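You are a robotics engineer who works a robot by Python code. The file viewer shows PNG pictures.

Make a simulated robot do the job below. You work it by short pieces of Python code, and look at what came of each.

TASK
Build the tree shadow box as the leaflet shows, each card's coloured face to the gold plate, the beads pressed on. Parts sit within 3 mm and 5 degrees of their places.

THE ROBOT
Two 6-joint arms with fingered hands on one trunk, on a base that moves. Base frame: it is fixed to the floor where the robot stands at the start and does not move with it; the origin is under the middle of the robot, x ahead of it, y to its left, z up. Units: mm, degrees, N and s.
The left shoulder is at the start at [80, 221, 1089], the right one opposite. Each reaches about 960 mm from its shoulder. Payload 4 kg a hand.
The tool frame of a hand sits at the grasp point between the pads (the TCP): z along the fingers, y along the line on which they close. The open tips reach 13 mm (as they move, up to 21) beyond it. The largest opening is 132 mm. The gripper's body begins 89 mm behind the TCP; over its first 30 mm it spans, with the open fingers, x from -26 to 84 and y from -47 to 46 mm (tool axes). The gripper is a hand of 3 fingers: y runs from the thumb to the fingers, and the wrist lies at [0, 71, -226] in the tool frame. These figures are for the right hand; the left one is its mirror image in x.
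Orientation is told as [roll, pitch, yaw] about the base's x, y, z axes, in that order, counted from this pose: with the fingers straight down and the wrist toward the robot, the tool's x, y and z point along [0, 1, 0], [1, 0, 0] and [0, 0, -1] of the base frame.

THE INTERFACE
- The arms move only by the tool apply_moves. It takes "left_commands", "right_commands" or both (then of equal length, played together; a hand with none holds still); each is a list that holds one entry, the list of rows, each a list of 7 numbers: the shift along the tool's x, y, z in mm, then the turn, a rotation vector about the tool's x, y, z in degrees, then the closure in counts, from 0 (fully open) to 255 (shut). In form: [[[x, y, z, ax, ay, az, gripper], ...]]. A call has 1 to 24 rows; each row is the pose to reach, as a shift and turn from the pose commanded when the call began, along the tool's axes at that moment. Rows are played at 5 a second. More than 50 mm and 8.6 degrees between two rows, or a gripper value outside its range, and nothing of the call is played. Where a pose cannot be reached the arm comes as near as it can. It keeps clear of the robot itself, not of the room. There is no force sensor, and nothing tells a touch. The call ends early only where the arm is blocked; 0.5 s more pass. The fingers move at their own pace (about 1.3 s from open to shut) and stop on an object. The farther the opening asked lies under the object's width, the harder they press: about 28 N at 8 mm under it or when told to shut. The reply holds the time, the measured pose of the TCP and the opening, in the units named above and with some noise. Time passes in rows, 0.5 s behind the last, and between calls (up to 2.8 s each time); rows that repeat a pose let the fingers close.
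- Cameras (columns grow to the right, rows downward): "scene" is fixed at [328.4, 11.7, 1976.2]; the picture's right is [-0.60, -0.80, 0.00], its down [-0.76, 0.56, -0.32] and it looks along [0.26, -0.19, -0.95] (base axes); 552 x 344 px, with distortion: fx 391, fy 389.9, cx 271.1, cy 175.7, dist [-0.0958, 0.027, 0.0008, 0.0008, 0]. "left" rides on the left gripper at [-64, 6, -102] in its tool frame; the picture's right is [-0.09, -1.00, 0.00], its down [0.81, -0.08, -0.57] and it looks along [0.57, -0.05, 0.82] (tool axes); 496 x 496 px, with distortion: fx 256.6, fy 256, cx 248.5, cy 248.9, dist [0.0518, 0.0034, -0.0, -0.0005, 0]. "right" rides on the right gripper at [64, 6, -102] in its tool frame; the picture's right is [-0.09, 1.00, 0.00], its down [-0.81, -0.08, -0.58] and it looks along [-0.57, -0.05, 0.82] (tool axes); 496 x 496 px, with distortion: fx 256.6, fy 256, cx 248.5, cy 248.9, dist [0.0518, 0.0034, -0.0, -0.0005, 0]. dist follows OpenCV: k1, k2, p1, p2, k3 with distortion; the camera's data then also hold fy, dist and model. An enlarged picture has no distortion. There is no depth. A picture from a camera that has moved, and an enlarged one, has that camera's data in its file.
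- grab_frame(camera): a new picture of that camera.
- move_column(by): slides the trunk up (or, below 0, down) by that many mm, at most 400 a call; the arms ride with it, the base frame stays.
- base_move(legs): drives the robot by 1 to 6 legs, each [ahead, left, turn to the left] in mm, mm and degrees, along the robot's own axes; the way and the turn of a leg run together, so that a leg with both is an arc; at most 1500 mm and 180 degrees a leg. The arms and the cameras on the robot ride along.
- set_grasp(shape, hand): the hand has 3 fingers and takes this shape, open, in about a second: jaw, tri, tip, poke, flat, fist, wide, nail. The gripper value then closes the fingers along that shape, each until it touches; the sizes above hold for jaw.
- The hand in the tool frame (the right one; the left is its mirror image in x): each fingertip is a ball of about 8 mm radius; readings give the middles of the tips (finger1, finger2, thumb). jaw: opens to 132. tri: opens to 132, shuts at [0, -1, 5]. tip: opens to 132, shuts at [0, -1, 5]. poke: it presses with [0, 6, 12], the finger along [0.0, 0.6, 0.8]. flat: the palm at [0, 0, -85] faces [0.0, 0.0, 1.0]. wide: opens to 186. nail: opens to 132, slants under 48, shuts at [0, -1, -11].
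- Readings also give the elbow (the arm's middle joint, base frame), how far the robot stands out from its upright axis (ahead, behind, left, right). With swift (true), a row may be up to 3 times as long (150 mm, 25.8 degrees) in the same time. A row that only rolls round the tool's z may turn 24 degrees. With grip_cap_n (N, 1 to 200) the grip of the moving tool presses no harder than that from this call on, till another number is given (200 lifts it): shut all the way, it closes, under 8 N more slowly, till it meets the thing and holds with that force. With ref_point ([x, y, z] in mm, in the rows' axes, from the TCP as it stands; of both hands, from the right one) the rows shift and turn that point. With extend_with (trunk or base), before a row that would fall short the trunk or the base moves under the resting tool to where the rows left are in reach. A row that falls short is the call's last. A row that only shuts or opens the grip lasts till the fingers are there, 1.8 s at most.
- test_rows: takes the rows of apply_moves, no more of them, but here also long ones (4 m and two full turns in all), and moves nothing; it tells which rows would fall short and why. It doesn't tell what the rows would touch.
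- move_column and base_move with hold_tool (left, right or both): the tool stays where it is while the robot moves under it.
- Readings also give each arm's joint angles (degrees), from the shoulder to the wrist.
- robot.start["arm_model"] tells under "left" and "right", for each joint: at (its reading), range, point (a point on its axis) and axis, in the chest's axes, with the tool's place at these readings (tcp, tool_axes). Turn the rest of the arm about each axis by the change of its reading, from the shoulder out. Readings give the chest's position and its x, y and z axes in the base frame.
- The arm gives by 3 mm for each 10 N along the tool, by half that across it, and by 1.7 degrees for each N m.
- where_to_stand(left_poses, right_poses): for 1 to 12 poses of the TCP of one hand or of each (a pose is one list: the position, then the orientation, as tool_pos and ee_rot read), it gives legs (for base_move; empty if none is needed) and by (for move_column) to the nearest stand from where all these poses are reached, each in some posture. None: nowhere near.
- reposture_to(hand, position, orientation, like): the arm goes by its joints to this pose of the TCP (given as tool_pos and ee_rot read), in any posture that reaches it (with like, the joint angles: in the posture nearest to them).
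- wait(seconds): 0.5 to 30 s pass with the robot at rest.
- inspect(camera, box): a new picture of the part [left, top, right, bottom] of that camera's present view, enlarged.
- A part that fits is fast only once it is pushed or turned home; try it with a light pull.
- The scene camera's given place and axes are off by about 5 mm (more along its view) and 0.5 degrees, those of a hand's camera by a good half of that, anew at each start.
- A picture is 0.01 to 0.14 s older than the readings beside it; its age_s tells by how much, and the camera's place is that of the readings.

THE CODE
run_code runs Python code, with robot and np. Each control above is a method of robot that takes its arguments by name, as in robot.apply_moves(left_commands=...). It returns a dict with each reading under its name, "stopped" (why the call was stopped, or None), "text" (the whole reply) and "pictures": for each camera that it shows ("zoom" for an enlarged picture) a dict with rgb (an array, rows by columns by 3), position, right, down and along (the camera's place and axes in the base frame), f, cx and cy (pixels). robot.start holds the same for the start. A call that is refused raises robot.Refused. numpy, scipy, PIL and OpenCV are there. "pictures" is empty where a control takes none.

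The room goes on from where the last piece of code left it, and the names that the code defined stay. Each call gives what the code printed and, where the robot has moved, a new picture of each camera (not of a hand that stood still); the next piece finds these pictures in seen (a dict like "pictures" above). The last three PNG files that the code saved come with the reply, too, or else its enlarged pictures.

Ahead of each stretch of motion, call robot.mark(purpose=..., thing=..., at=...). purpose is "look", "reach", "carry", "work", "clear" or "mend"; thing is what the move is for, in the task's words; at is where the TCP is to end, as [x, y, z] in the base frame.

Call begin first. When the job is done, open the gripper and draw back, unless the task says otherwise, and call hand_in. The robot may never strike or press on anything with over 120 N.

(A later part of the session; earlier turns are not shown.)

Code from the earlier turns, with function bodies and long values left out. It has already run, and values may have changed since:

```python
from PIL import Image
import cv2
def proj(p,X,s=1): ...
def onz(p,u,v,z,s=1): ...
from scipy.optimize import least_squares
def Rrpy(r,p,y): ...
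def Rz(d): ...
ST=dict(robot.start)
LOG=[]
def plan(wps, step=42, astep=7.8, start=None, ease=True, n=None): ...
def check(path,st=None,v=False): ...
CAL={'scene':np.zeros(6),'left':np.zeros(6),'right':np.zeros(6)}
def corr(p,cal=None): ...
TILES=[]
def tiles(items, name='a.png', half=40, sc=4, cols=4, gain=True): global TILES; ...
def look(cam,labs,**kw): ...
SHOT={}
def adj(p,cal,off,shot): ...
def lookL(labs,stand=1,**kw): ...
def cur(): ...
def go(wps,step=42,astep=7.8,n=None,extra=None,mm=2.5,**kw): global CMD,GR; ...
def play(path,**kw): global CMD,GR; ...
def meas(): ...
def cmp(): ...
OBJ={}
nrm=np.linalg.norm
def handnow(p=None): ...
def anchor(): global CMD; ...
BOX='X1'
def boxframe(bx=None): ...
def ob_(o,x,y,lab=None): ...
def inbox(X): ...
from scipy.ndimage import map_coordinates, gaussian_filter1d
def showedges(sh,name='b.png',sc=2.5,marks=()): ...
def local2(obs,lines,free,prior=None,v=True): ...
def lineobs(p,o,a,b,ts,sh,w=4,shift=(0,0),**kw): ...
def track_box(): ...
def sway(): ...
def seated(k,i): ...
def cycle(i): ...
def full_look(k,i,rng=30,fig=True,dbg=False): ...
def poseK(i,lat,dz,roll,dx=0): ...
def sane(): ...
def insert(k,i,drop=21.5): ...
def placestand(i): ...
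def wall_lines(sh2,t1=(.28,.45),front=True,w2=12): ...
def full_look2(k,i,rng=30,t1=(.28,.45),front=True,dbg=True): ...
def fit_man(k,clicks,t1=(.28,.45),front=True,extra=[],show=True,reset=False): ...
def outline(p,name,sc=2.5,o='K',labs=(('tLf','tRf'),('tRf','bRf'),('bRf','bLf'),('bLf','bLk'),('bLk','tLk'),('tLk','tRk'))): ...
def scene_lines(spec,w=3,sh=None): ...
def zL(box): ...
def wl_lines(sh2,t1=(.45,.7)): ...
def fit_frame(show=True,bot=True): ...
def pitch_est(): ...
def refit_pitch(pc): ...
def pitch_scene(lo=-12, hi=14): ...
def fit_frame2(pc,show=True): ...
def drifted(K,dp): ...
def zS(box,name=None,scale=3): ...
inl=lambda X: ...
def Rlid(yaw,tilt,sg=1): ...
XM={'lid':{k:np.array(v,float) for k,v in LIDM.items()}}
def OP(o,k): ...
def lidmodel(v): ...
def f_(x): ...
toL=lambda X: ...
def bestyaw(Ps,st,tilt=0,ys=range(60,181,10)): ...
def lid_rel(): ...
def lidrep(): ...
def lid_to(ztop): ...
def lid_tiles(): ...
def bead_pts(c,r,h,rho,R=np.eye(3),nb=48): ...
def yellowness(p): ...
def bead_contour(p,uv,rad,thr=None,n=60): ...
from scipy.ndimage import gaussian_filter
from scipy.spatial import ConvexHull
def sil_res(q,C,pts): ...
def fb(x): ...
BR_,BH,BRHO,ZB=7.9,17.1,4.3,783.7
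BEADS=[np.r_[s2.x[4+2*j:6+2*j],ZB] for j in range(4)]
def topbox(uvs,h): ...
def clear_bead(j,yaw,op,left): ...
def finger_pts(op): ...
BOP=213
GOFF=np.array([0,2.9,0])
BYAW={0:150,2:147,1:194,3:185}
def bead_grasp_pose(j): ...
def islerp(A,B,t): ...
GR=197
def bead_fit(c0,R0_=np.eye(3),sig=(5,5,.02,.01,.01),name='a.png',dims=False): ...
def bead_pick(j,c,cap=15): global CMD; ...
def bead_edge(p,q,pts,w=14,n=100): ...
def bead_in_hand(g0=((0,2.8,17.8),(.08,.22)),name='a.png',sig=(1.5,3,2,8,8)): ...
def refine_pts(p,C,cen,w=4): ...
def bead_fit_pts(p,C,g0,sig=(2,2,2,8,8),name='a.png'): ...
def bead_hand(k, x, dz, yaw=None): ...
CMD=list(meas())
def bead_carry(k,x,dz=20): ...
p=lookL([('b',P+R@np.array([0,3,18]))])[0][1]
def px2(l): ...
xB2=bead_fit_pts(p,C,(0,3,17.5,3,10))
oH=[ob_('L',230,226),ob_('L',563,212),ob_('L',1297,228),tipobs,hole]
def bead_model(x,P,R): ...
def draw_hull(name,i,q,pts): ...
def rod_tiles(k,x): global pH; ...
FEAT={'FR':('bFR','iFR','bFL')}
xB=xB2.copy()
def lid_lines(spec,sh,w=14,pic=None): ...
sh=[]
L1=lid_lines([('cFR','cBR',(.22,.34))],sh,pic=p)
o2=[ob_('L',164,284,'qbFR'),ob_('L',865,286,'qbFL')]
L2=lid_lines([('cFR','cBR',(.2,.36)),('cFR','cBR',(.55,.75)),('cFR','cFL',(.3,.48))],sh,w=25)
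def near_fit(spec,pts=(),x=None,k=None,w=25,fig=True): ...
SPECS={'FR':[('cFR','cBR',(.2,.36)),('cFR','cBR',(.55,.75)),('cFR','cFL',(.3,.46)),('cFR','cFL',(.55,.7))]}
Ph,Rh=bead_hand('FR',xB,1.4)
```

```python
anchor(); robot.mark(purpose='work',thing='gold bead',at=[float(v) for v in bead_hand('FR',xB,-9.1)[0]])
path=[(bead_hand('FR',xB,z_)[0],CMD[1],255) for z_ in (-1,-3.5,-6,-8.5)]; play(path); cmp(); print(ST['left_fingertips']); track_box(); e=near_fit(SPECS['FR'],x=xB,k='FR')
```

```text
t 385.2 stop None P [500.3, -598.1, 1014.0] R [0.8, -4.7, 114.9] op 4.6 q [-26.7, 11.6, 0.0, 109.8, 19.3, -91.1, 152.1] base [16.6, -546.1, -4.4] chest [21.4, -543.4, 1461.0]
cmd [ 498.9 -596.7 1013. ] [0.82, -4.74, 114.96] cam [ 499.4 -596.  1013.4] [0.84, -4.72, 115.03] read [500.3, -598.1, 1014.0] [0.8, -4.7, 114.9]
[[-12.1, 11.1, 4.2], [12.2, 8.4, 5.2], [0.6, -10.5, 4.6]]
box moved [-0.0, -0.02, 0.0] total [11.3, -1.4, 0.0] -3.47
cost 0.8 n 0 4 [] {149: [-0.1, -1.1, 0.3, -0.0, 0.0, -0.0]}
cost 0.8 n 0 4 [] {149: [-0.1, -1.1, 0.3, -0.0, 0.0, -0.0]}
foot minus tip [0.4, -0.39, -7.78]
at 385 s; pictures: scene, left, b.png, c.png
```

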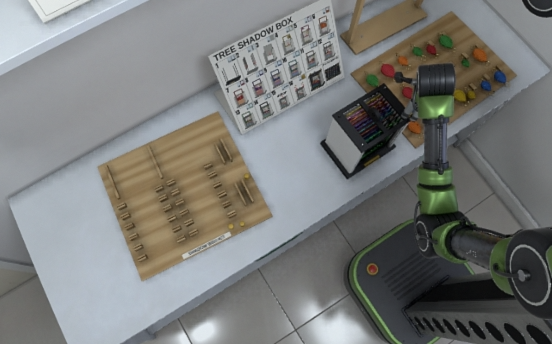

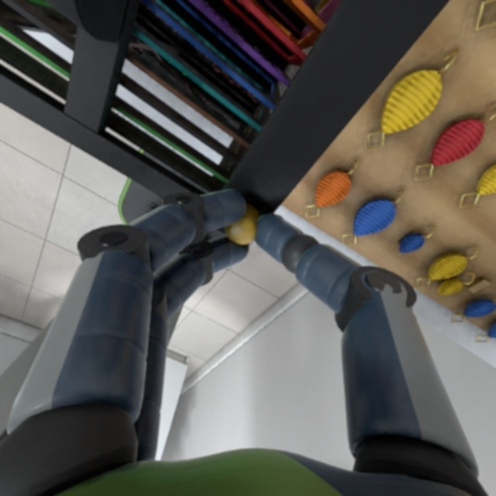

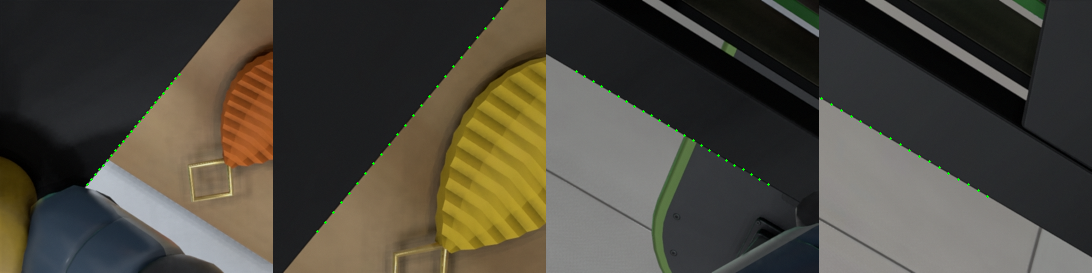

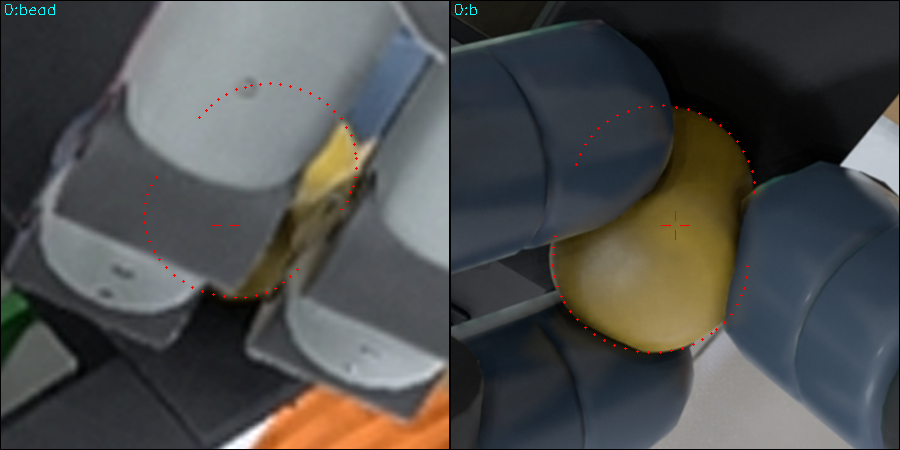

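```python
P0_=CMD[0].copy(); play([(P0_-[0,0,z_],CMD[1],255) for z_ in (2,4,6,7)]); cmp(); print(ST['left_fingertips']); track_box(); e=near_fit(SPECS['FR'],x=xB,k='FR')
P,R=cur(); p=lookL([('b',P+R@np.array([0,3,14]))])[0][1]; Image.fromarray(cv2.resize(np.clip(255*(p['rgb']/255.)**.7,0,255).astype(np.uint8),None,fx=2,fy=2,interpolation=cv2.INTER_CUBIC)).save('a.png')
```

```text
t 386.3 stop None P [499.4, -599.4, 1012.6] R [0.7, -4.5, 114.8] op 5.5 q [-26.7, 11.5, 0.0, 109.5, 19.3, -90.4, 151.8] base [16.6, -546.1, -4.4] chest [18.5, -543.6, 1460.4]
cmd [ 498.9 -596.7 1006. ] [0.82, -4.74, 114.96] cam [ 499.2 -596.8 1011.9] [0.7, -4.54, 114.83] read [499.4, -599.4, 1012.6] [0.7, -4.5, 114.8]
[[-11.7, 12.0, 4.3], [12.2, 8.4, 5.2], [-0.7, -9.3, 3.4]]
box moved [-0.0, -0.02, 0.0] total [11.3, -1.4, 0.0] -3.47
cost 1.1 n 0 4 [] {150: [0.4, -0.7, -0.1, -0.0, 0.0, 0.1]}
cost 1.1 n 0 4 [] {150: [0.4, -0.7, -0.1, -0.0, 0.0, 0.1]}
foot minus tip [0.86, -0.8, -9.65]
at 386 s; pictures: scene, b.png, c.png, a.png
```

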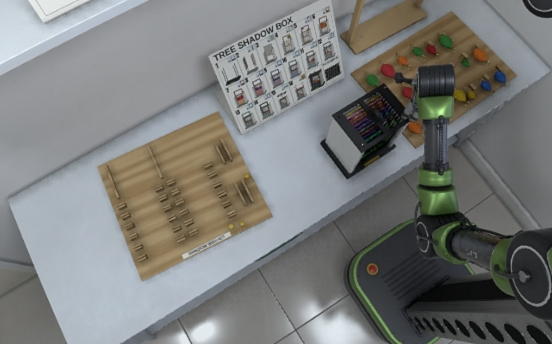

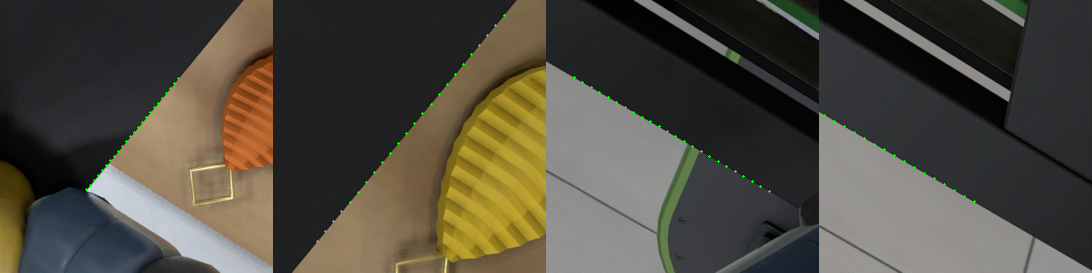

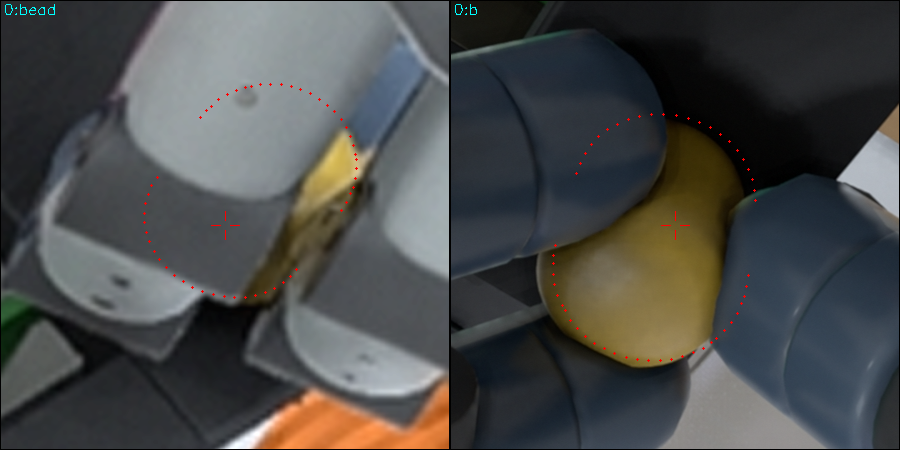

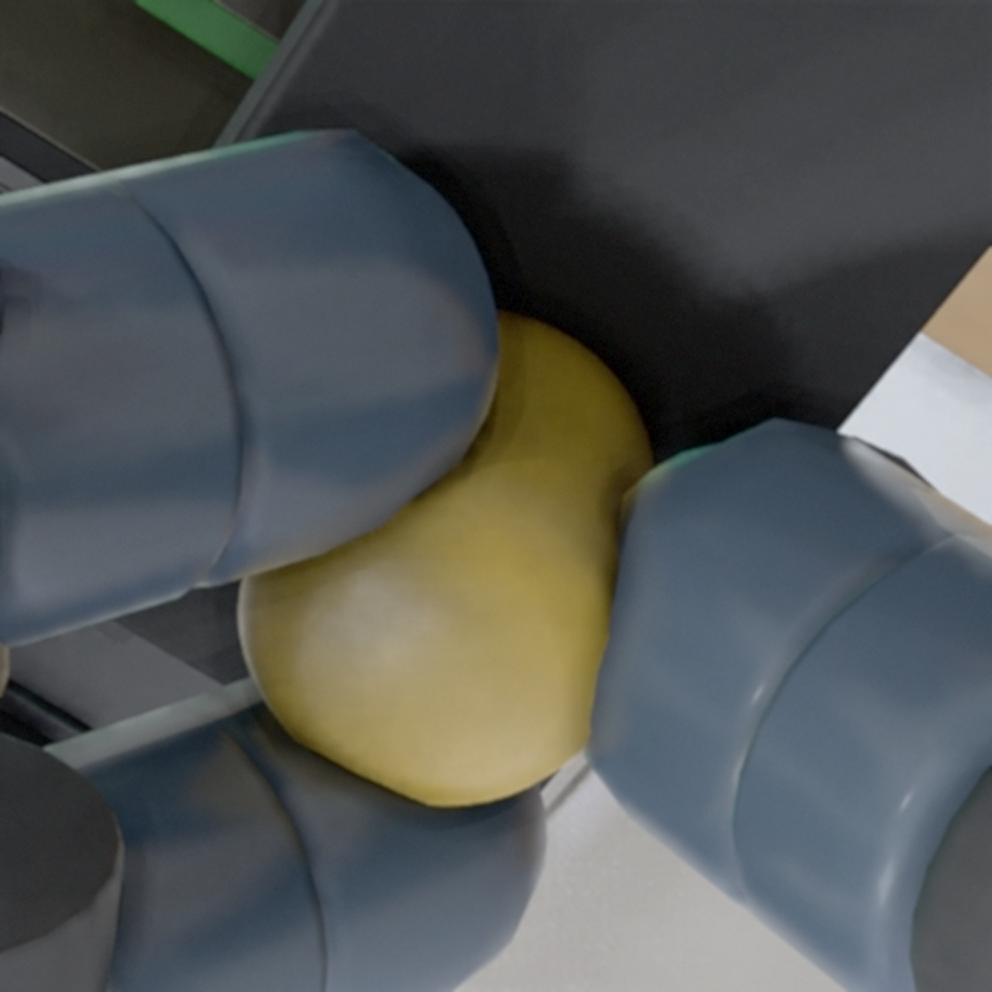

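```python
Pn=P0_-[0,0,.8]; play([(Pn+[0,0,-2.5],CMD[1],255),(Pn,CMD[1],255)]); cmp()
play([(Pn+[0,0,z_],CMD[1],255) for z_ in (0,0,1.5,3,4)],grip_cap_n=1.5); cmp(); print(ST['left_fingertips']); track_box(); e=near_fit(SPECS['FR'],x=xB,k='FR')
P,R=cur(); p=lookL([('b',P+R@np.array([0,3,14]))])[0][1]; Image.fromarray(cv2.resize(np.clip(255*(p['rgb']/255.)**.7,0,255).astype(np.uint8),None,fx=2,fy=2,interpolation=cv2.INTER_CUBIC)).save('a.png')
```

```text
t 387.0 stop None P [499.4, -599.3, 1013.1] R [0.8, -4.7, 114.8] op 5.5 q [-26.7, 11.5, 0.0, 109.7, 19.3, -90.9, 152.0] base [16.6, -546.1, -4.4] chest [21.4, -544.5, 1461.1]
cmd [ 498.9 -596.7 1012.2] [0.82, -4.74, 114.96] cam [ 499.4 -596.8 1011. ] [0.79, -4.84, 114.9] read [499.4, -599.3, 1013.1] [0.8, -4.7, 114.8]
t 388.5 stop None P [498.1, -597.0, 1016.6] R [0.8, -4.7, 114.8] op 4.3 q [-26.8, 11.7, 0.0, 110.2, 19.3, -91.4, 152.2] base [16.6, -546.1, -4.4] chest [21.9, -542.6, 1460.5]
cmd [ 498.9 -596.7 1016.2] [0.82, -4.74, 114.96] cam [ 498.4 -598.  1015.3] [0.76, -4.7, 114.88] read [498.1, -597.0, 1016.6] [0.8, -4.7, 114.8]
[[-12.2, 12.6, 5.8], [11.9, 9.6, 5.4], [0.4, -10.9, 4.2]]
box moved [-0.0, 0.01, 0.0] total [11.3, -1.4, 0.0] -3.47
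cost 1.1 n 0 4 [] {152: [0.3, 1.0, -0.4, 0.0, 0.0, 0.1]}
cost 1.1 n 0 4 [] {152: [0.2, 1.0, -0.4, 0.0, 0.0, 0.1]}
foot minus tip [-0.17, -0.37, -6.58]
at 388 s; pictures: scene, left, b.png, c.png, a.png
```

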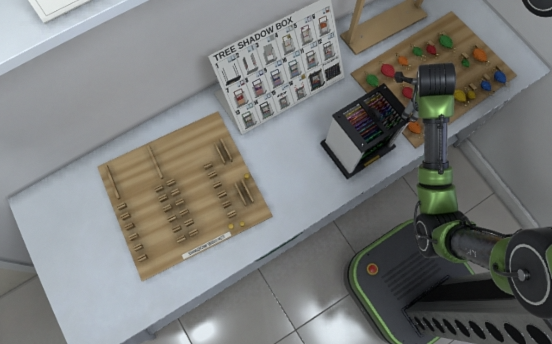

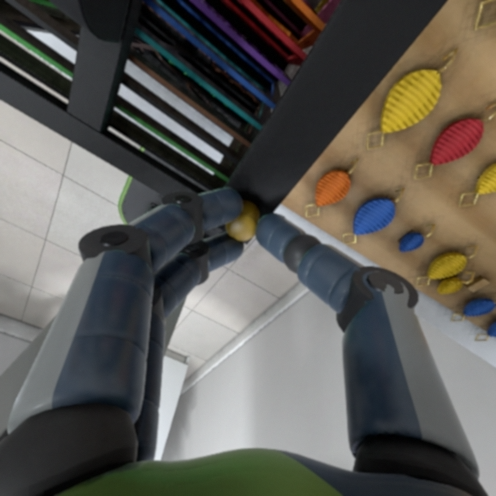

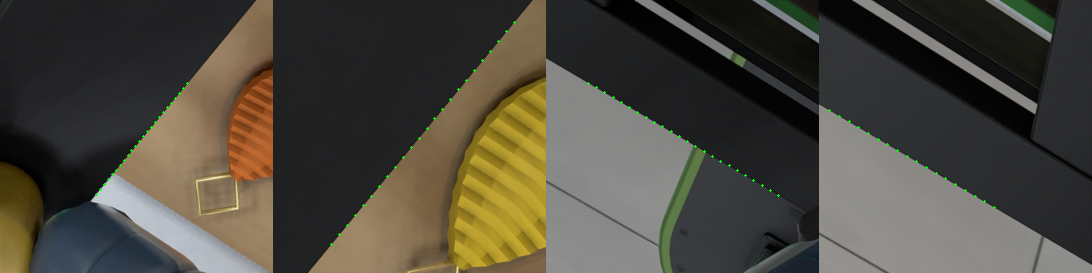

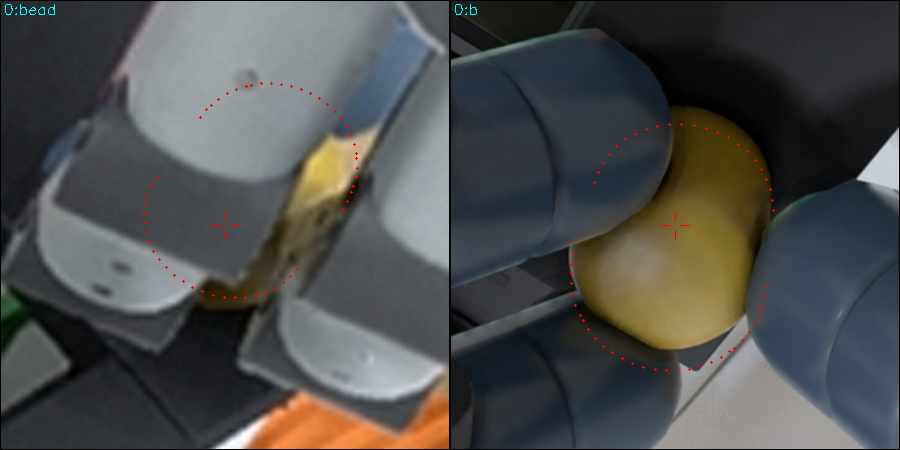

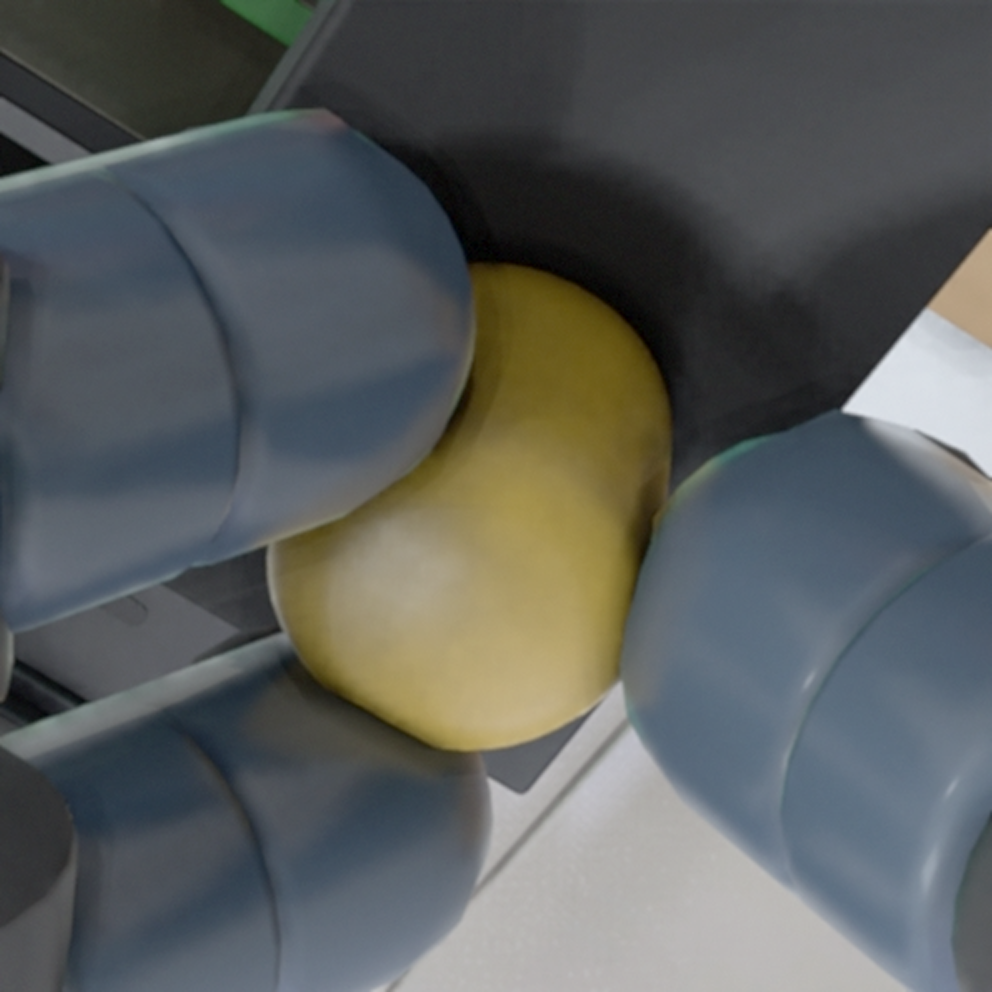

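```python
def bead_world(p,C,k,name=None):
    q=adj(p,CAL,{},SHOT); T_=OP(BOX,'t'+k); 
    s_=least_squares(lambda x:np.r_[sil_res(q,C,bead_pts(T_+x,BR_,BH,BRHO))/.9,x[:2]/.3],np.array([0,0,-9.]),loss='soft_l1'); print('bead foot rel. to tip',s_.x.round(2).tolist(),'lid top',round(OBJ['L']['P'][2]-T_[2],2),'rms',sil_res(q,C,bead_pts(T_+s_.x,BR_,BH,BRHO)).std().round(2)); return s_.x
C=refine_pts(p,px2([(480,263),(520,266),(560,278),(600,302),(640,342),(662,380),(671,420),(268,555),(268,590),(278,622),(470,751),(510,746),(560,727),(600,700)]),np.array([235,253.]),2)
bead_world(p,C,'FR'); x_=bead_fit_pts(p,C,(0,3,19,1,5),name=None)
```

```text
bead foot rel. to tip [0.46, 0.39, -8.25] lid top -9.09 rms 0.56
bead in hand [-1.84, 3.32, 17.21, 0.18, 5.21] sd [0.6, 0.15, 1.84, 3.59, 0.94] rms 0.47 n 14
at 388 s; pictures: none, as the robot has not moved
```

```python
def free_pts(p,x,sectors=None,n=120,w=9):
    # outline points of the bead on its free arcs only (foot rim, left top, top end)
    P,R=handnow(); q=adj(p,CAL,{},SHOT); uv=proj(q,bead_model(x,P,R)); Hh=uv[ConvexHull(uv).vertices]; Hh=np.vstack([Hh,Hh[:1]]); s_=np.r_[0,np.cumsum(nrm(np.diff(Hh,axis=0),axis=1))]; tt=np.linspace(0,s_[-1],n,endpoint=False)
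    C=np.stack([np.interp(tt,s_,Hh[:,k]) for k in(0,1)],1); cen=C.mean(0); an=np.degrees(np.arctan2(-(C-cen)[:,1],(C-cen)[:,0]))%360
    im=gaussian_filter(p['rgb'].astype(float),(.8,.8,0)); Y=(im[...,0]+im[...,1])/2-im[...,2]; out=[]; ss=np.arange(-w,w+.01,.25)
    for c_,a in zip(C,an):
        if not any(lo<=a<=hi for lo,hi in (sectors or ((40,76),(192,206),(273,297)))): continue
        n_=(c_-cen)/nrm(c_-cen); Q=(c_+ss[:,None]*n_).T[::-1]; y_=map_coordinates(Y,Q,order=1,mode='nearest'); g=gaussian_filter1d(y_,4,order=1); k=np.argmin(g)
        if k<3 or k>len(ss)-4: continue
        out.append(c_+ss[k]*n_)
    return refine_pts(p,np.array(out),cen,2.5)
def bead_look(x0,name='a.png',sig=(1,1.5,1.2,4,6)):
    global p
    P,R=handnow(); p=lookL([('b',P+R@np.array([0,3,12]))])[0][1]; x=np.array(x0,float)
    for w_ in (26,9):
        C=free_pts(p,x,w=w_)
        with contextlib.redirect_stdout(io.StringIO()) if w_>9 else contextlib.nullcontext(): x=bead_fit_pts(p,C,x0,sig=sig,name=name)
    return x,C
import contextlib, io
play([(Pn+[0,0,1.5],CMD[1],255),(Pn+[0,0,-.5],CMD[1],255)]); e=near_fit(SPECS['FR'],x=xB,k='FR',fig=False); x_,C=bead_look(xB); bead_world(p,C,'FR')
play([(Pn+[0,0,z_],CMD[1],255) for z_ in (-.5,-.5,1,2.5)],grip_cap_n=5); cmp(); print(ST['left_fingertips']); track_box(); e=near_fit(SPECS['FR'],x=xB,k='FR'); x_,C=bead_look(xB); bead_world(p,C,'FR')
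```

```text
t 389.2 stop None P [500.7, -599.0, 1015.1] R [0.8, -4.7, 114.8] op 5.3 q [-26.7, 11.6, 0.0, 109.9, 19.3, -91.1, 152.1] base [16.6, -546.1, -4.4] chest [21.1, -543.8, 1460.6]
cost 1.2 n 0 4 [] {153: [1.2, 0.1, -0.7, -0.0, -0.0, -0.0]}
cost 1.2 n 0 4 [] {153: [1.2, 0.1, -0.7, -0.0, -0.0, -0.0]}
foot minus tip [-0.3, -0.48, -8.37]
bead in hand [-1.71, 3.39, 15.93, -0.01, 5.42] sd [0.31, 0.12, 0.98, 2.11, 0.68] rms 0.75 n 25
bead foot rel. to tip [0.26, 0.29, -8.75] lid top -9.09 rms 0.75
t 390.7 stop None P [500.7, -599.0, 1015.6] R [0.8, -4.7, 114.8] op 6.0 q [-26.7, 11.6, 0.0, 110.0, 19.3, -91.3, 152.2] base [16.6, -546.1, -4.4] chest [22.4, -543.4, 1459.8]
cmd [ 498.9 -596.7 1014.7] [0.82, -4.74, 114.96] cam [ 497.3 -597.3 1014.4] [0.88, -4.83, 114.95] read [500.7, -599.0, 1015.6] [0.8, -4.7, 114.8]
[[-12.0, 12.6, 5.1], [12.2, 10.0, 4.6], [0.4, -10.9, 4.2]]
box moved [-0.0, -0.0, 0.0] total [11.3, -1.4, 0.0] -3.47
cost 1.2 n 0 4 [] {154: [1.2, 0.1, -0.8, -0.0, -0.0, -0.0]}
cost 1.2 n 0 4 [] {154: [1.2, 0.1, -0.8, -0.0, -0.0, -0.0]}
foot minus tip [-0.3, -0.47, -7.83]
bead in hand [-1.92, 3.34, 15.84, -1.16, 5.35] sd [0.32, 0.12, 0.93, 1.86, 0.67] rms 0.78 n 25
bead foot rel. to tip [0.27, 0.28, -8.74] lid top -9.09 rms 0.81
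at 391 s; pictures: scene, b.png, c.png, a.png
```

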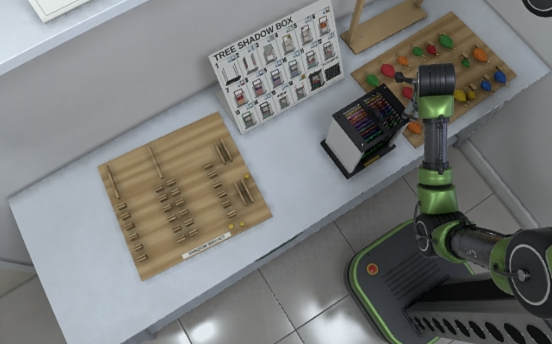

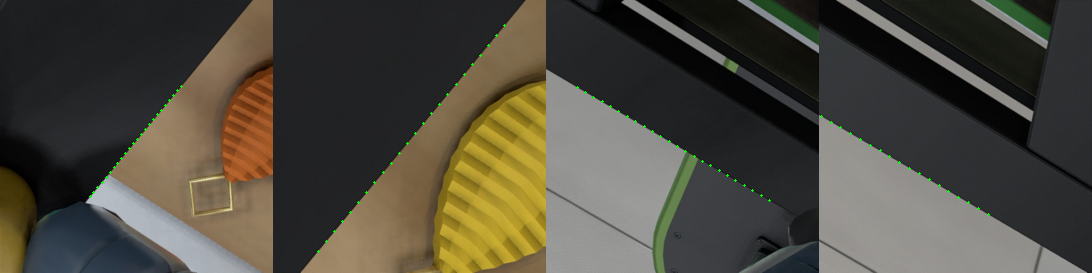

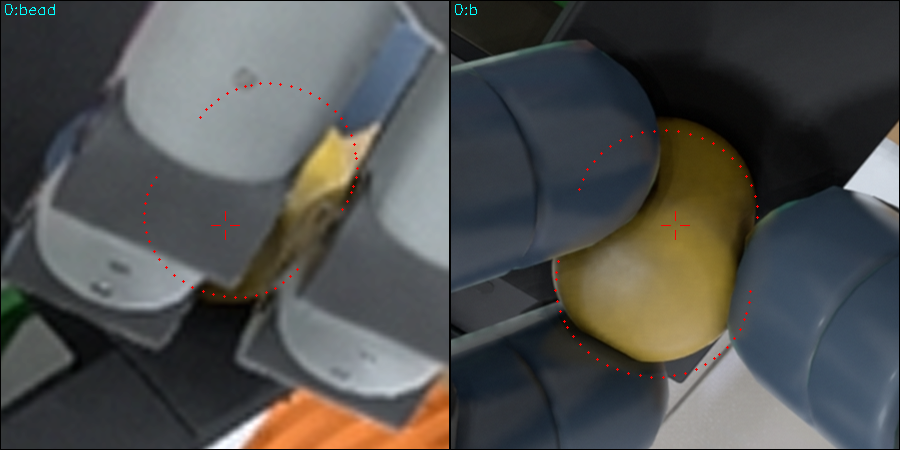

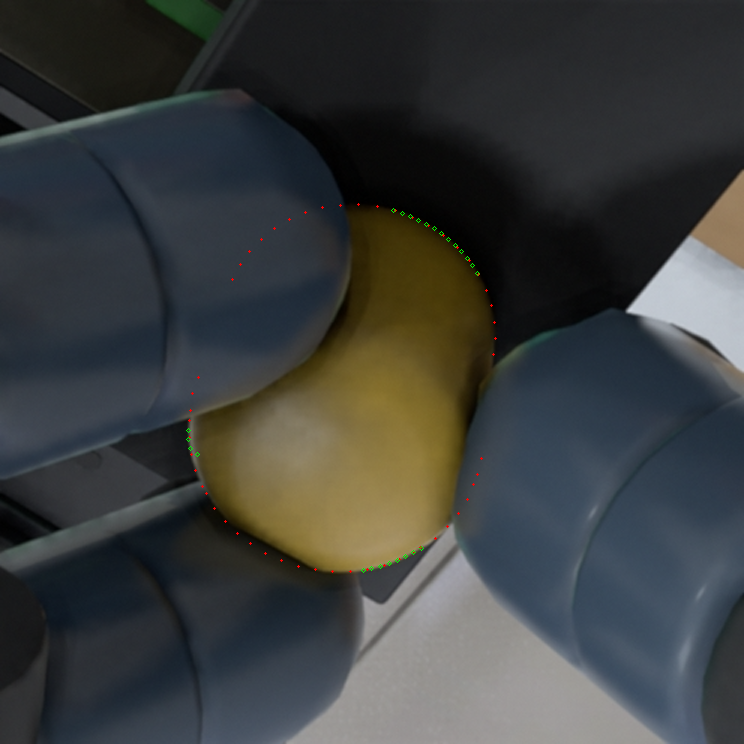

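```python
play([(Pn+[0,0,z_],CMD[1],255) for z_ in (3.5,4.6)]); cmp(); print(ST['left_fingertips']); track_box(); e=near_fit(SPECS['FR'],x=xB,k='FR',fig=False); x_,C=bead_look(x_); bead_world(p,C,'FR')
it=look('scene',[(k,OP('L',k)) for k in('hFL','hBL','hBR','cFR')]); tiles(it,'b.png',half=30,sc=6,cols=4)
```

```text
t 391.3 stop None P [499.3, -597.3, 1017.3] R [0.9, -4.7, 114.8] op 4.6 q [-26.7, 11.7, 0.0, 110.1, 19.3, -91.4, 152.2] base [16.6, -546.1, -4.4] chest [22.4, -543.7, 1459.8]
cmd [ 498.9 -596.7 1016.8] [0.82, -4.74, 114.96] cam [ 498.7 -596.9 1016. ] [0.91, -4.75, 114.85] read [499.3, -597.3, 1017.3] [0.9, -4.7, 114.8]
[[-11.9, 12.7, 5.4], [12.2, 10.0, 4.6], [0.1, -10.1, 3.6]]
box moved [-0.0, 0.0, 0.0] total [11.3, -1.4, 0.0] -3.47
cost 0.6 n 0 4 [] {155: [0.6, 0.2, -0.5, 0.0, -0.0, 0.0]}
cost 0.6 n 0 4 [] {155: [0.6, 0.2, -0.5, 0.0, -0.0, 0.0]}
foot minus tip [0.41, -0.01, -5.99]
bead in hand [-2.13, 3.3, 15.64, -2.84, 4.86] sd [0.33, 0.11, 0.91, 1.66, 0.63] rms 0.87 n 27
bead foot rel. to tip [0.82, 0.52, -7.87] lid top -9.09 rms 0.91
at 391 s; pictures: scene, a.png, b.png
```

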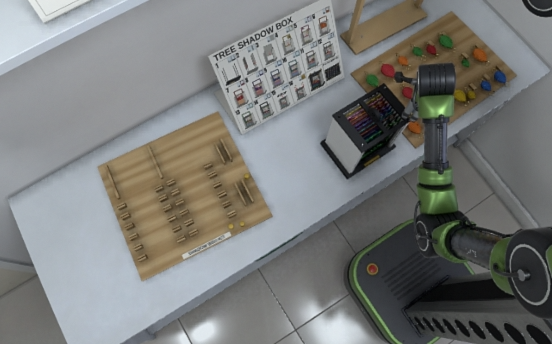

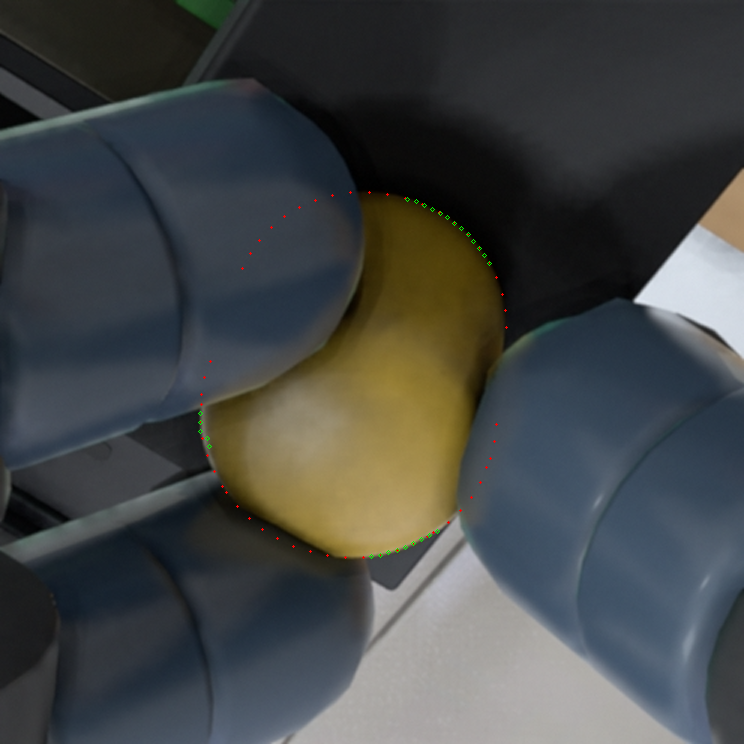

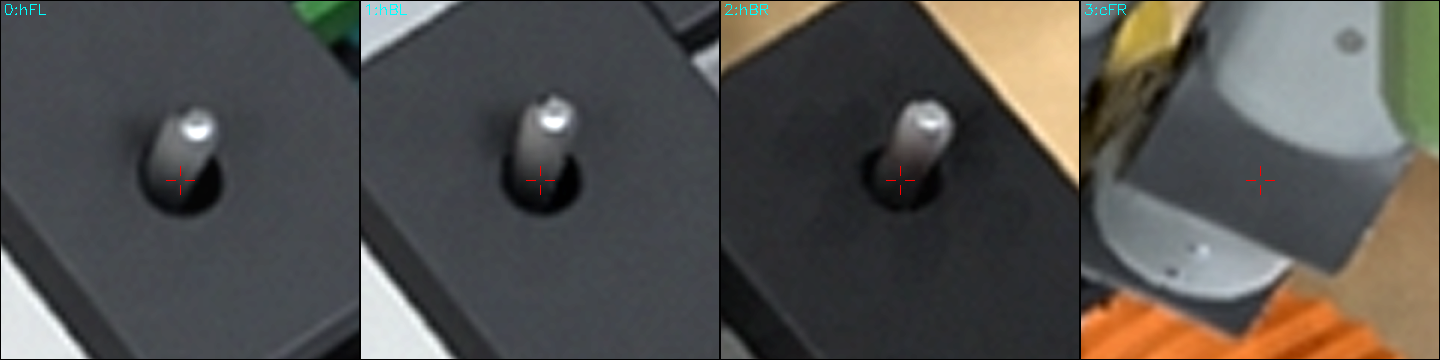

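```python
cb,yb=boxframe(); Xc=OP(BOX,'tFR')+Rz(yb)@np.array([-.3,-.47,-7.83]); it=look('scene',[('bead',Xc)]); tiles(it,'a.png',half=45,sc=5,cols=1); a=np.array(Image.open('a.png')); old=np.array(Image.open('c.png'))[:,:450]
draw_hull('a.png',0,corr(it[0][1]),bead_pts(OP(BOX,'tFR')+[0,0,-9.09],BR_,BH,BRHO)); b_=np.array(Image.open('a.png'))
Image.fromarray(cv2.resize(np.hstack([old[60:360,130:400],a[60:360,130:400],b_[60:360,130:400]]),None,fx=2,fy=2,interpolation=cv2.INTER_CUBIC)).save('a.png')
```

```text
at 391 s; pictures: a.png
```

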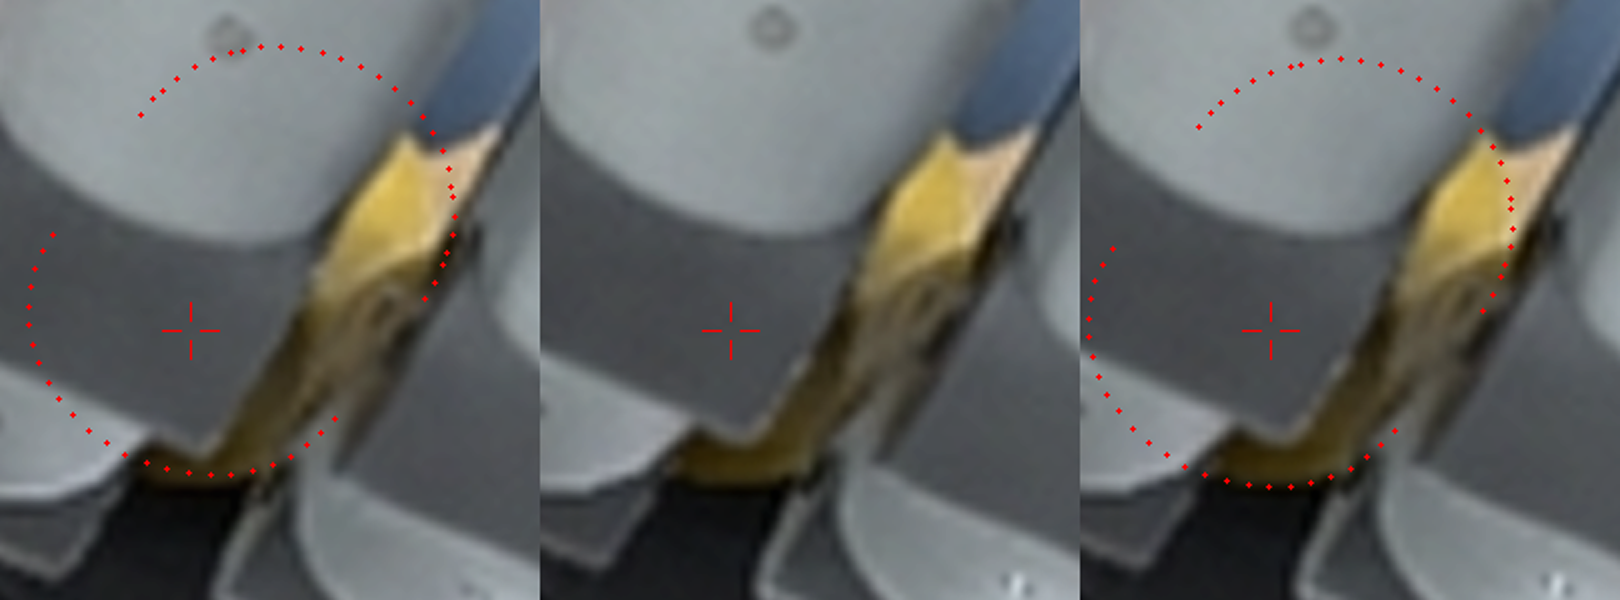

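```python
def to_bead(j,k):
    global GR,CMD
    CMD=list(meas()); Ph,Rh=CMD; G,RGb=bead_grasp_pose(j)
    robot.mark(purpose='clear',thing='gold bead',at=[float(x) for x in Ph+[0,8,42]])
    play([(Ph,Rh,BOP)],grip_cap_n=15)
    w=[(Ph+[0,0,18],Rh,BOP),(np.array([Ph[0],Ph[1]+25,1060]),islerp(Rh,RGb,.03),BOP)]
    if k[1]=='R': w+=[(np.array([Ph[0]*.8+G[0]*.2,-370,1060]),islerp(Rh,RGb,.35),BOP)]
    else: w+=[(np.array([Ph[0]*.8+G[0]*.2,-350,1052]),islerp(Rh,RGb,.2),BOP)]
    w+=[(np.array([G[0]*.9+Ph[0]*.1,G[1]-45,905]),islerp(Rh,RGb,.92),BOP),(G+[0,0,30],RGb,BOP)]
    path=plan(w,44,8,start=tuple(CMD)); mg=check(path); print(len(path),mg,[np.round(p_[0]).tolist() for p_ in path]); assert mg>2.5
    robot.mark(purpose='reach',thing='gold bead',at=[float(x) for x in G]); play(path); cmp(); track_box()
def bead_on_board(j,name='a.png'):
    # hand pose from the standing bead's outline
    p=lookL([('b',BEADS[j]+[0,0,9])])[0][1]; q=corr(p); x=np.zeros(3)
    for w_ in (30,10,6):
        C=bead_edge(p,q,bead_pts(BEADS[j]+x,BR_,BH,BRHO),w_)
        x=least_squares(lambda x:np.r_[sil_res(q,C,bead_pts(BEADS[j]+x,BR_,BH,BRHO)),x/np.array([2,2,1.])],x,loss='cauchy').x
    r_=sil_res(q,C,bead_pts(BEADS[j]+x,BR_,BH,BRHO)); SHOT[('left',len(LOG))]=np.r_[-x,0,0,0]; Ph,Rh=handnow(); print('n',len(C),'med',np.median(abs(r_)).round(2),'shot',(-x).round(2).tolist(),'bead foot in hand',(Rh.T@(BEADS[j]-Ph)).round(2).tolist())
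    im=cv2.resize(p['rgb'],None,fx=1.3,fy=1.3,interpolation=cv2.INTER_CUBIC); uv=proj(q,bead_pts(BEADS[j]+x,BR_,BH,BRHO))
    for u_ in uv[ConvexHull(uv).vertices]: cv2.circle(im,tuple(int(v) for v in (u_+.5)*1.3),1,(255,0,0),-1)
    for u_ in C: cv2.circle(im,tuple(int(v) for v in (u_+.5)*1.3),2,(0,255,0),1)
    Image.fromarray(im).save(name)
BLUE=.12; FD=14
to_bead(2,'FR'); bead_on_board(2)
it=look('scene',[('FR',OP(BOX,'tFR'))]); tiles(it,'b.png',half=45,sc=5,cols=1); draw_hull('b.png',0,corr(it[0][1]),bead_pts(OP(BOX,'tFR')+[0,0,-9.09],BR_,BH,BRHO))
```

```text
t 392.5 stop None P [500.2, -598.4, 1019.4] R [0.8, -4.7, 114.8] op 22.1 q [-26.7, 11.9, 0.0, 110.2, 19.3, -91.8, 152.3] base [16.6, -546.1, -4.4] chest [22.2, -543.7, 1459.8]
17 9.2 [[499.0, -597.0, 1038.0], [499.0, -564.0, 1060.0], [501.0, -521.0, 1060.0], [503.0, -479.0, 1060.0], [507.0, -436.0, 1060.0], [511.0, -393.0, 1060.0], [516.0, -351.0, 1059.0], [522.0, -310.0, 1050.0], [529.0, -271.0, 1035.0], [537.0, -234.0, 1015.0], [544.0, -199.0, 991.0], [552.0, -166.0, 965.0], [558.0, -134.0, 937.0], [564.0, -105.0, 907.0], [568.0, -80.0, 872.0], [571.0, -64.0, 842.0], [572.0, -58.0, 829.0]]
t 396.6 stop None P [569.8, -58.5, 828.5] R [0.4, -0.1, 146.9] op 21.8 q [42.6, 20.2, 0.0, 65.2, 39.3, -74.7, 101.8] base [16.6, -546.1, -4.4] chest [20.6, -542.6, 1461.0]
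cmd [571.5 -57.8 828.7] [0.0, 0.0, 147.0] cam [570.8 -58.  827. ] [0.41, -0.05, 146.99] read [569.8, -58.5, 828.5] [0.4, -0.1, 146.9]
box moved [-0.01, -0.07, 0.0] total [11.3, -1.5, 0.0] -3.47
n 100 med 0.74 shot [-0.15, 0.96, -0.45] bead foot in hand [-0.15, 1.68, 42.81]
at 397 s; pictures: scene, left, a.png, b.png
```

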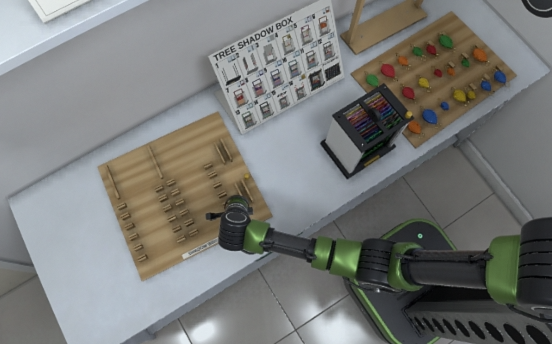

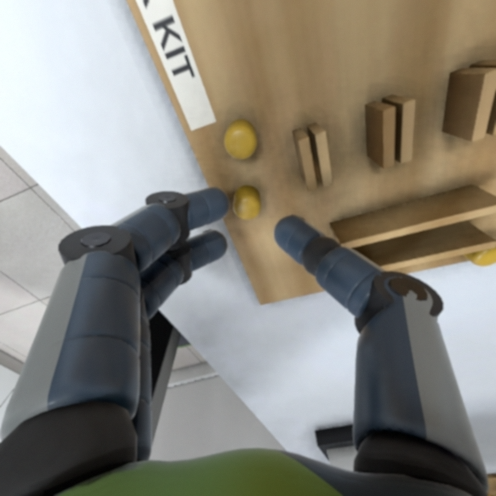

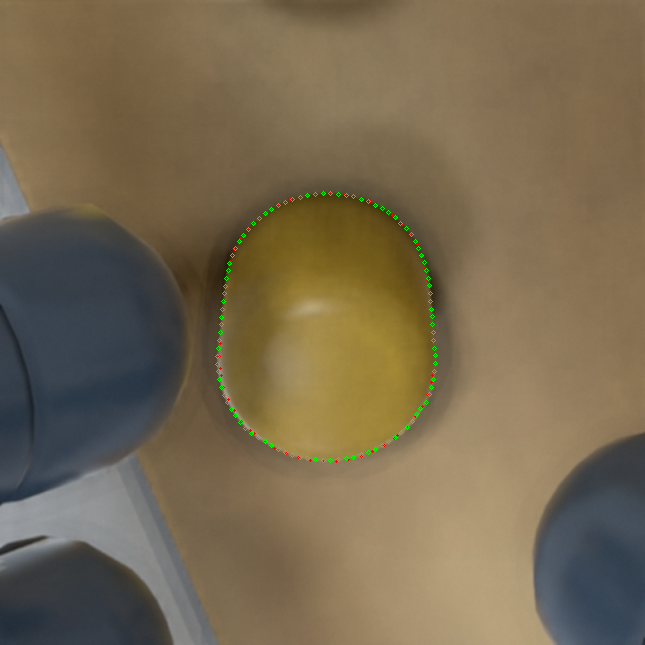

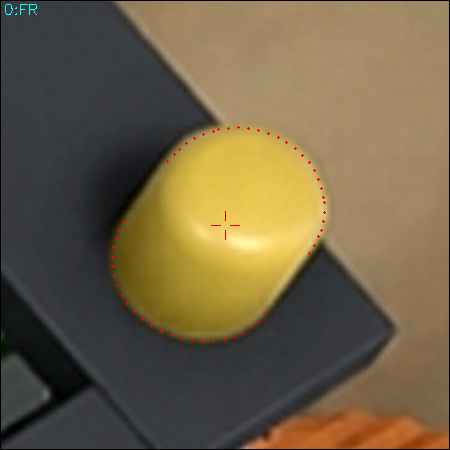

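```python
HG=16.
def bead_down(j):
    anchor(); R_=Rrpy(0,0,BYAW[j]); G=BEADS[j]+[0,0,HG]-R_@GOFF
    path=plan([(G+[0,0,13],R_,BOP),(G,R_,BOP)],13,5,start=tuple(CMD)); assert check(path)>1.5
    play(path); cmp(); bead_on_board(j)
bead_down(2)
```

```text
t 398.6 stop None P [572.5, -60.0, 801.7] R [0.1, -0.1, 146.9] op 21.8 q [42.3, 21.1, 0.0, 59.2, 40.2, -70.2, 98.4] base [16.6, -546.1, -4.4] chest [20.8, -542.6, 1461.0]
cmd [571.5 -57.8 799.7] [0.0, 0.0, 147.0] cam [572.7 -58.9 799.9] [0.1, -0.08, 147.02] read [572.5, -60.0, 801.7] [0.1, -0.1, 146.9]
n 100 med 0.52 shot [-0.63, 0.46, -0.51] bead foot in hand [-0.31, 3.66, 15.7]
at 399 s; pictures: scene, left, a.png
```

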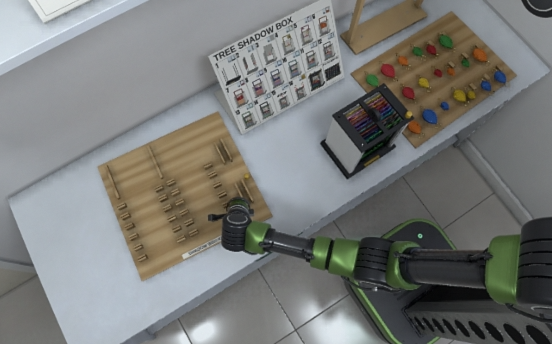

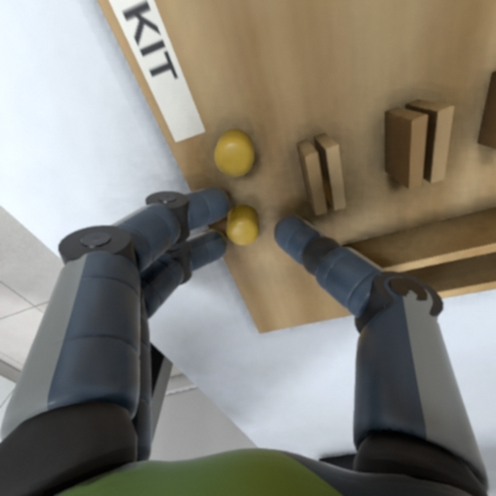

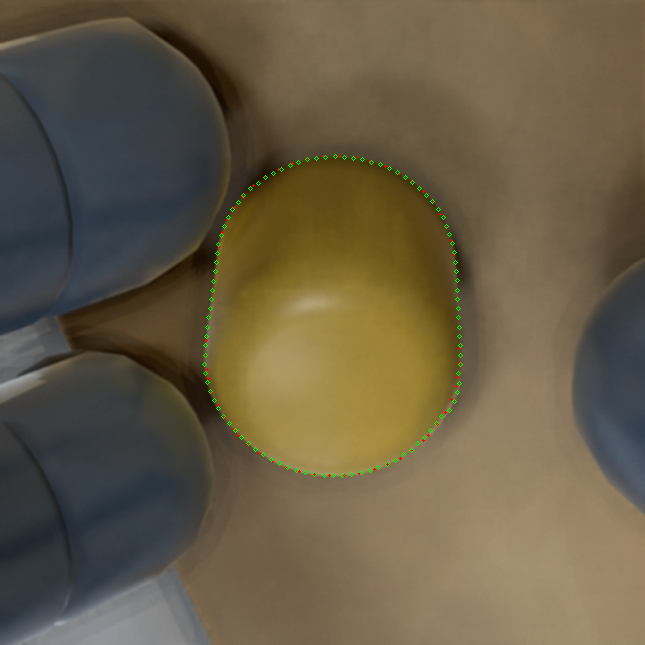

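```python
play([(CMD[0],CMD[1],255)],grip_cap_n=15); print(ST['left_fingertips']); assert 3<ST['left_opening']<11
xN=np.array([-.5,3.1,15.7,1.,5.]); xB,C=bead_look(xN,name='c.png')
assert abs(xB[4])<18 and abs(xB[2]-15.7)<3.5
CMD=list(meas()); bead_carry('BR',xN)
xB,C=bead_look(xB,name='a.png')
def tip_tiles(k):
    P,R=cur(); it=lookL([('t'+k,OP(BOX,'t'+k))])+look('scene',[('bead',P+R@xB[:3])]); tiles(it,'b.png',half=75,sc=4,cols=2); draw_hull('b.png',1,corr(it[1][1]),bead_model(xB,P,R))
tip_tiles('BR')
```

```text
t 400.1 stop None P [571.6, -60.2, 802.3] R [0.1, -0.1, 146.9] op 5.9 q [42.3, 21.1, 0.0, 59.2, 40.2, -70.2, 98.4] base [16.6, -546.1, -4.4] chest [20.8, -542.6, 1461.0]
[[-11.6, 9.7, 4.8], [11.1, 10.0, 4.0], [0.1, -9.8, 2.9]]
bead in hand [-0.01, 2.22, 15.31, 2.53, 8.6] sd [0.3, 0.17, 0.94, 2.61, 0.95] rms 2.43 n 24
18 12.2 [[606.0, -314.0, 1058.0], [608.0, -354.0, 1062.0], [609.0, -395.0, 1062.0], [611.0, -437.0, 1062.0], [611.0, -478.0, 1062.0], [612.0, -519.0, 1062.0], [611.0, -560.0, 1060.0], [606.0, -590.0, 1047.0], [603.0, -603.0, 1041.0]]
t 405.0 stop None P [603.0, -603.3, 1042.2] R [0.8, -5.1, 118.2] op 5.5 q [-21.7, 26.2, 0.0, 92.9, 19.9, -89.6, 149.8] base [16.6, -546.1, -4.4] chest [22.0, -543.4, 1460.7]
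cmd [ 603.5 -602.8 1041.4] [1.0, -5.0, 117.96] cam [ 602.4 -602.7 1040.3] [0.78, -5.15, 118.32] read [603.0, -603.3, 1042.2] [0.8, -5.1, 118.2]
box moved [0.01, 0.03, 0.0] total [11.3, -1.5, 0.0] -3.47
[[-11.9, 8.4, 4.3], [11.1, 10.0, 4.0], [0.1, -9.8, 2.9]]
bead in hand [-0.5, 2.37, 15.34, 4.05, 6.44] sd [0.29, 0.18, 0.85, 2.65, 0.9] rms 1.21 n 24
at 405 s; pictures: scene, left, c.png, a.png, b.png
```

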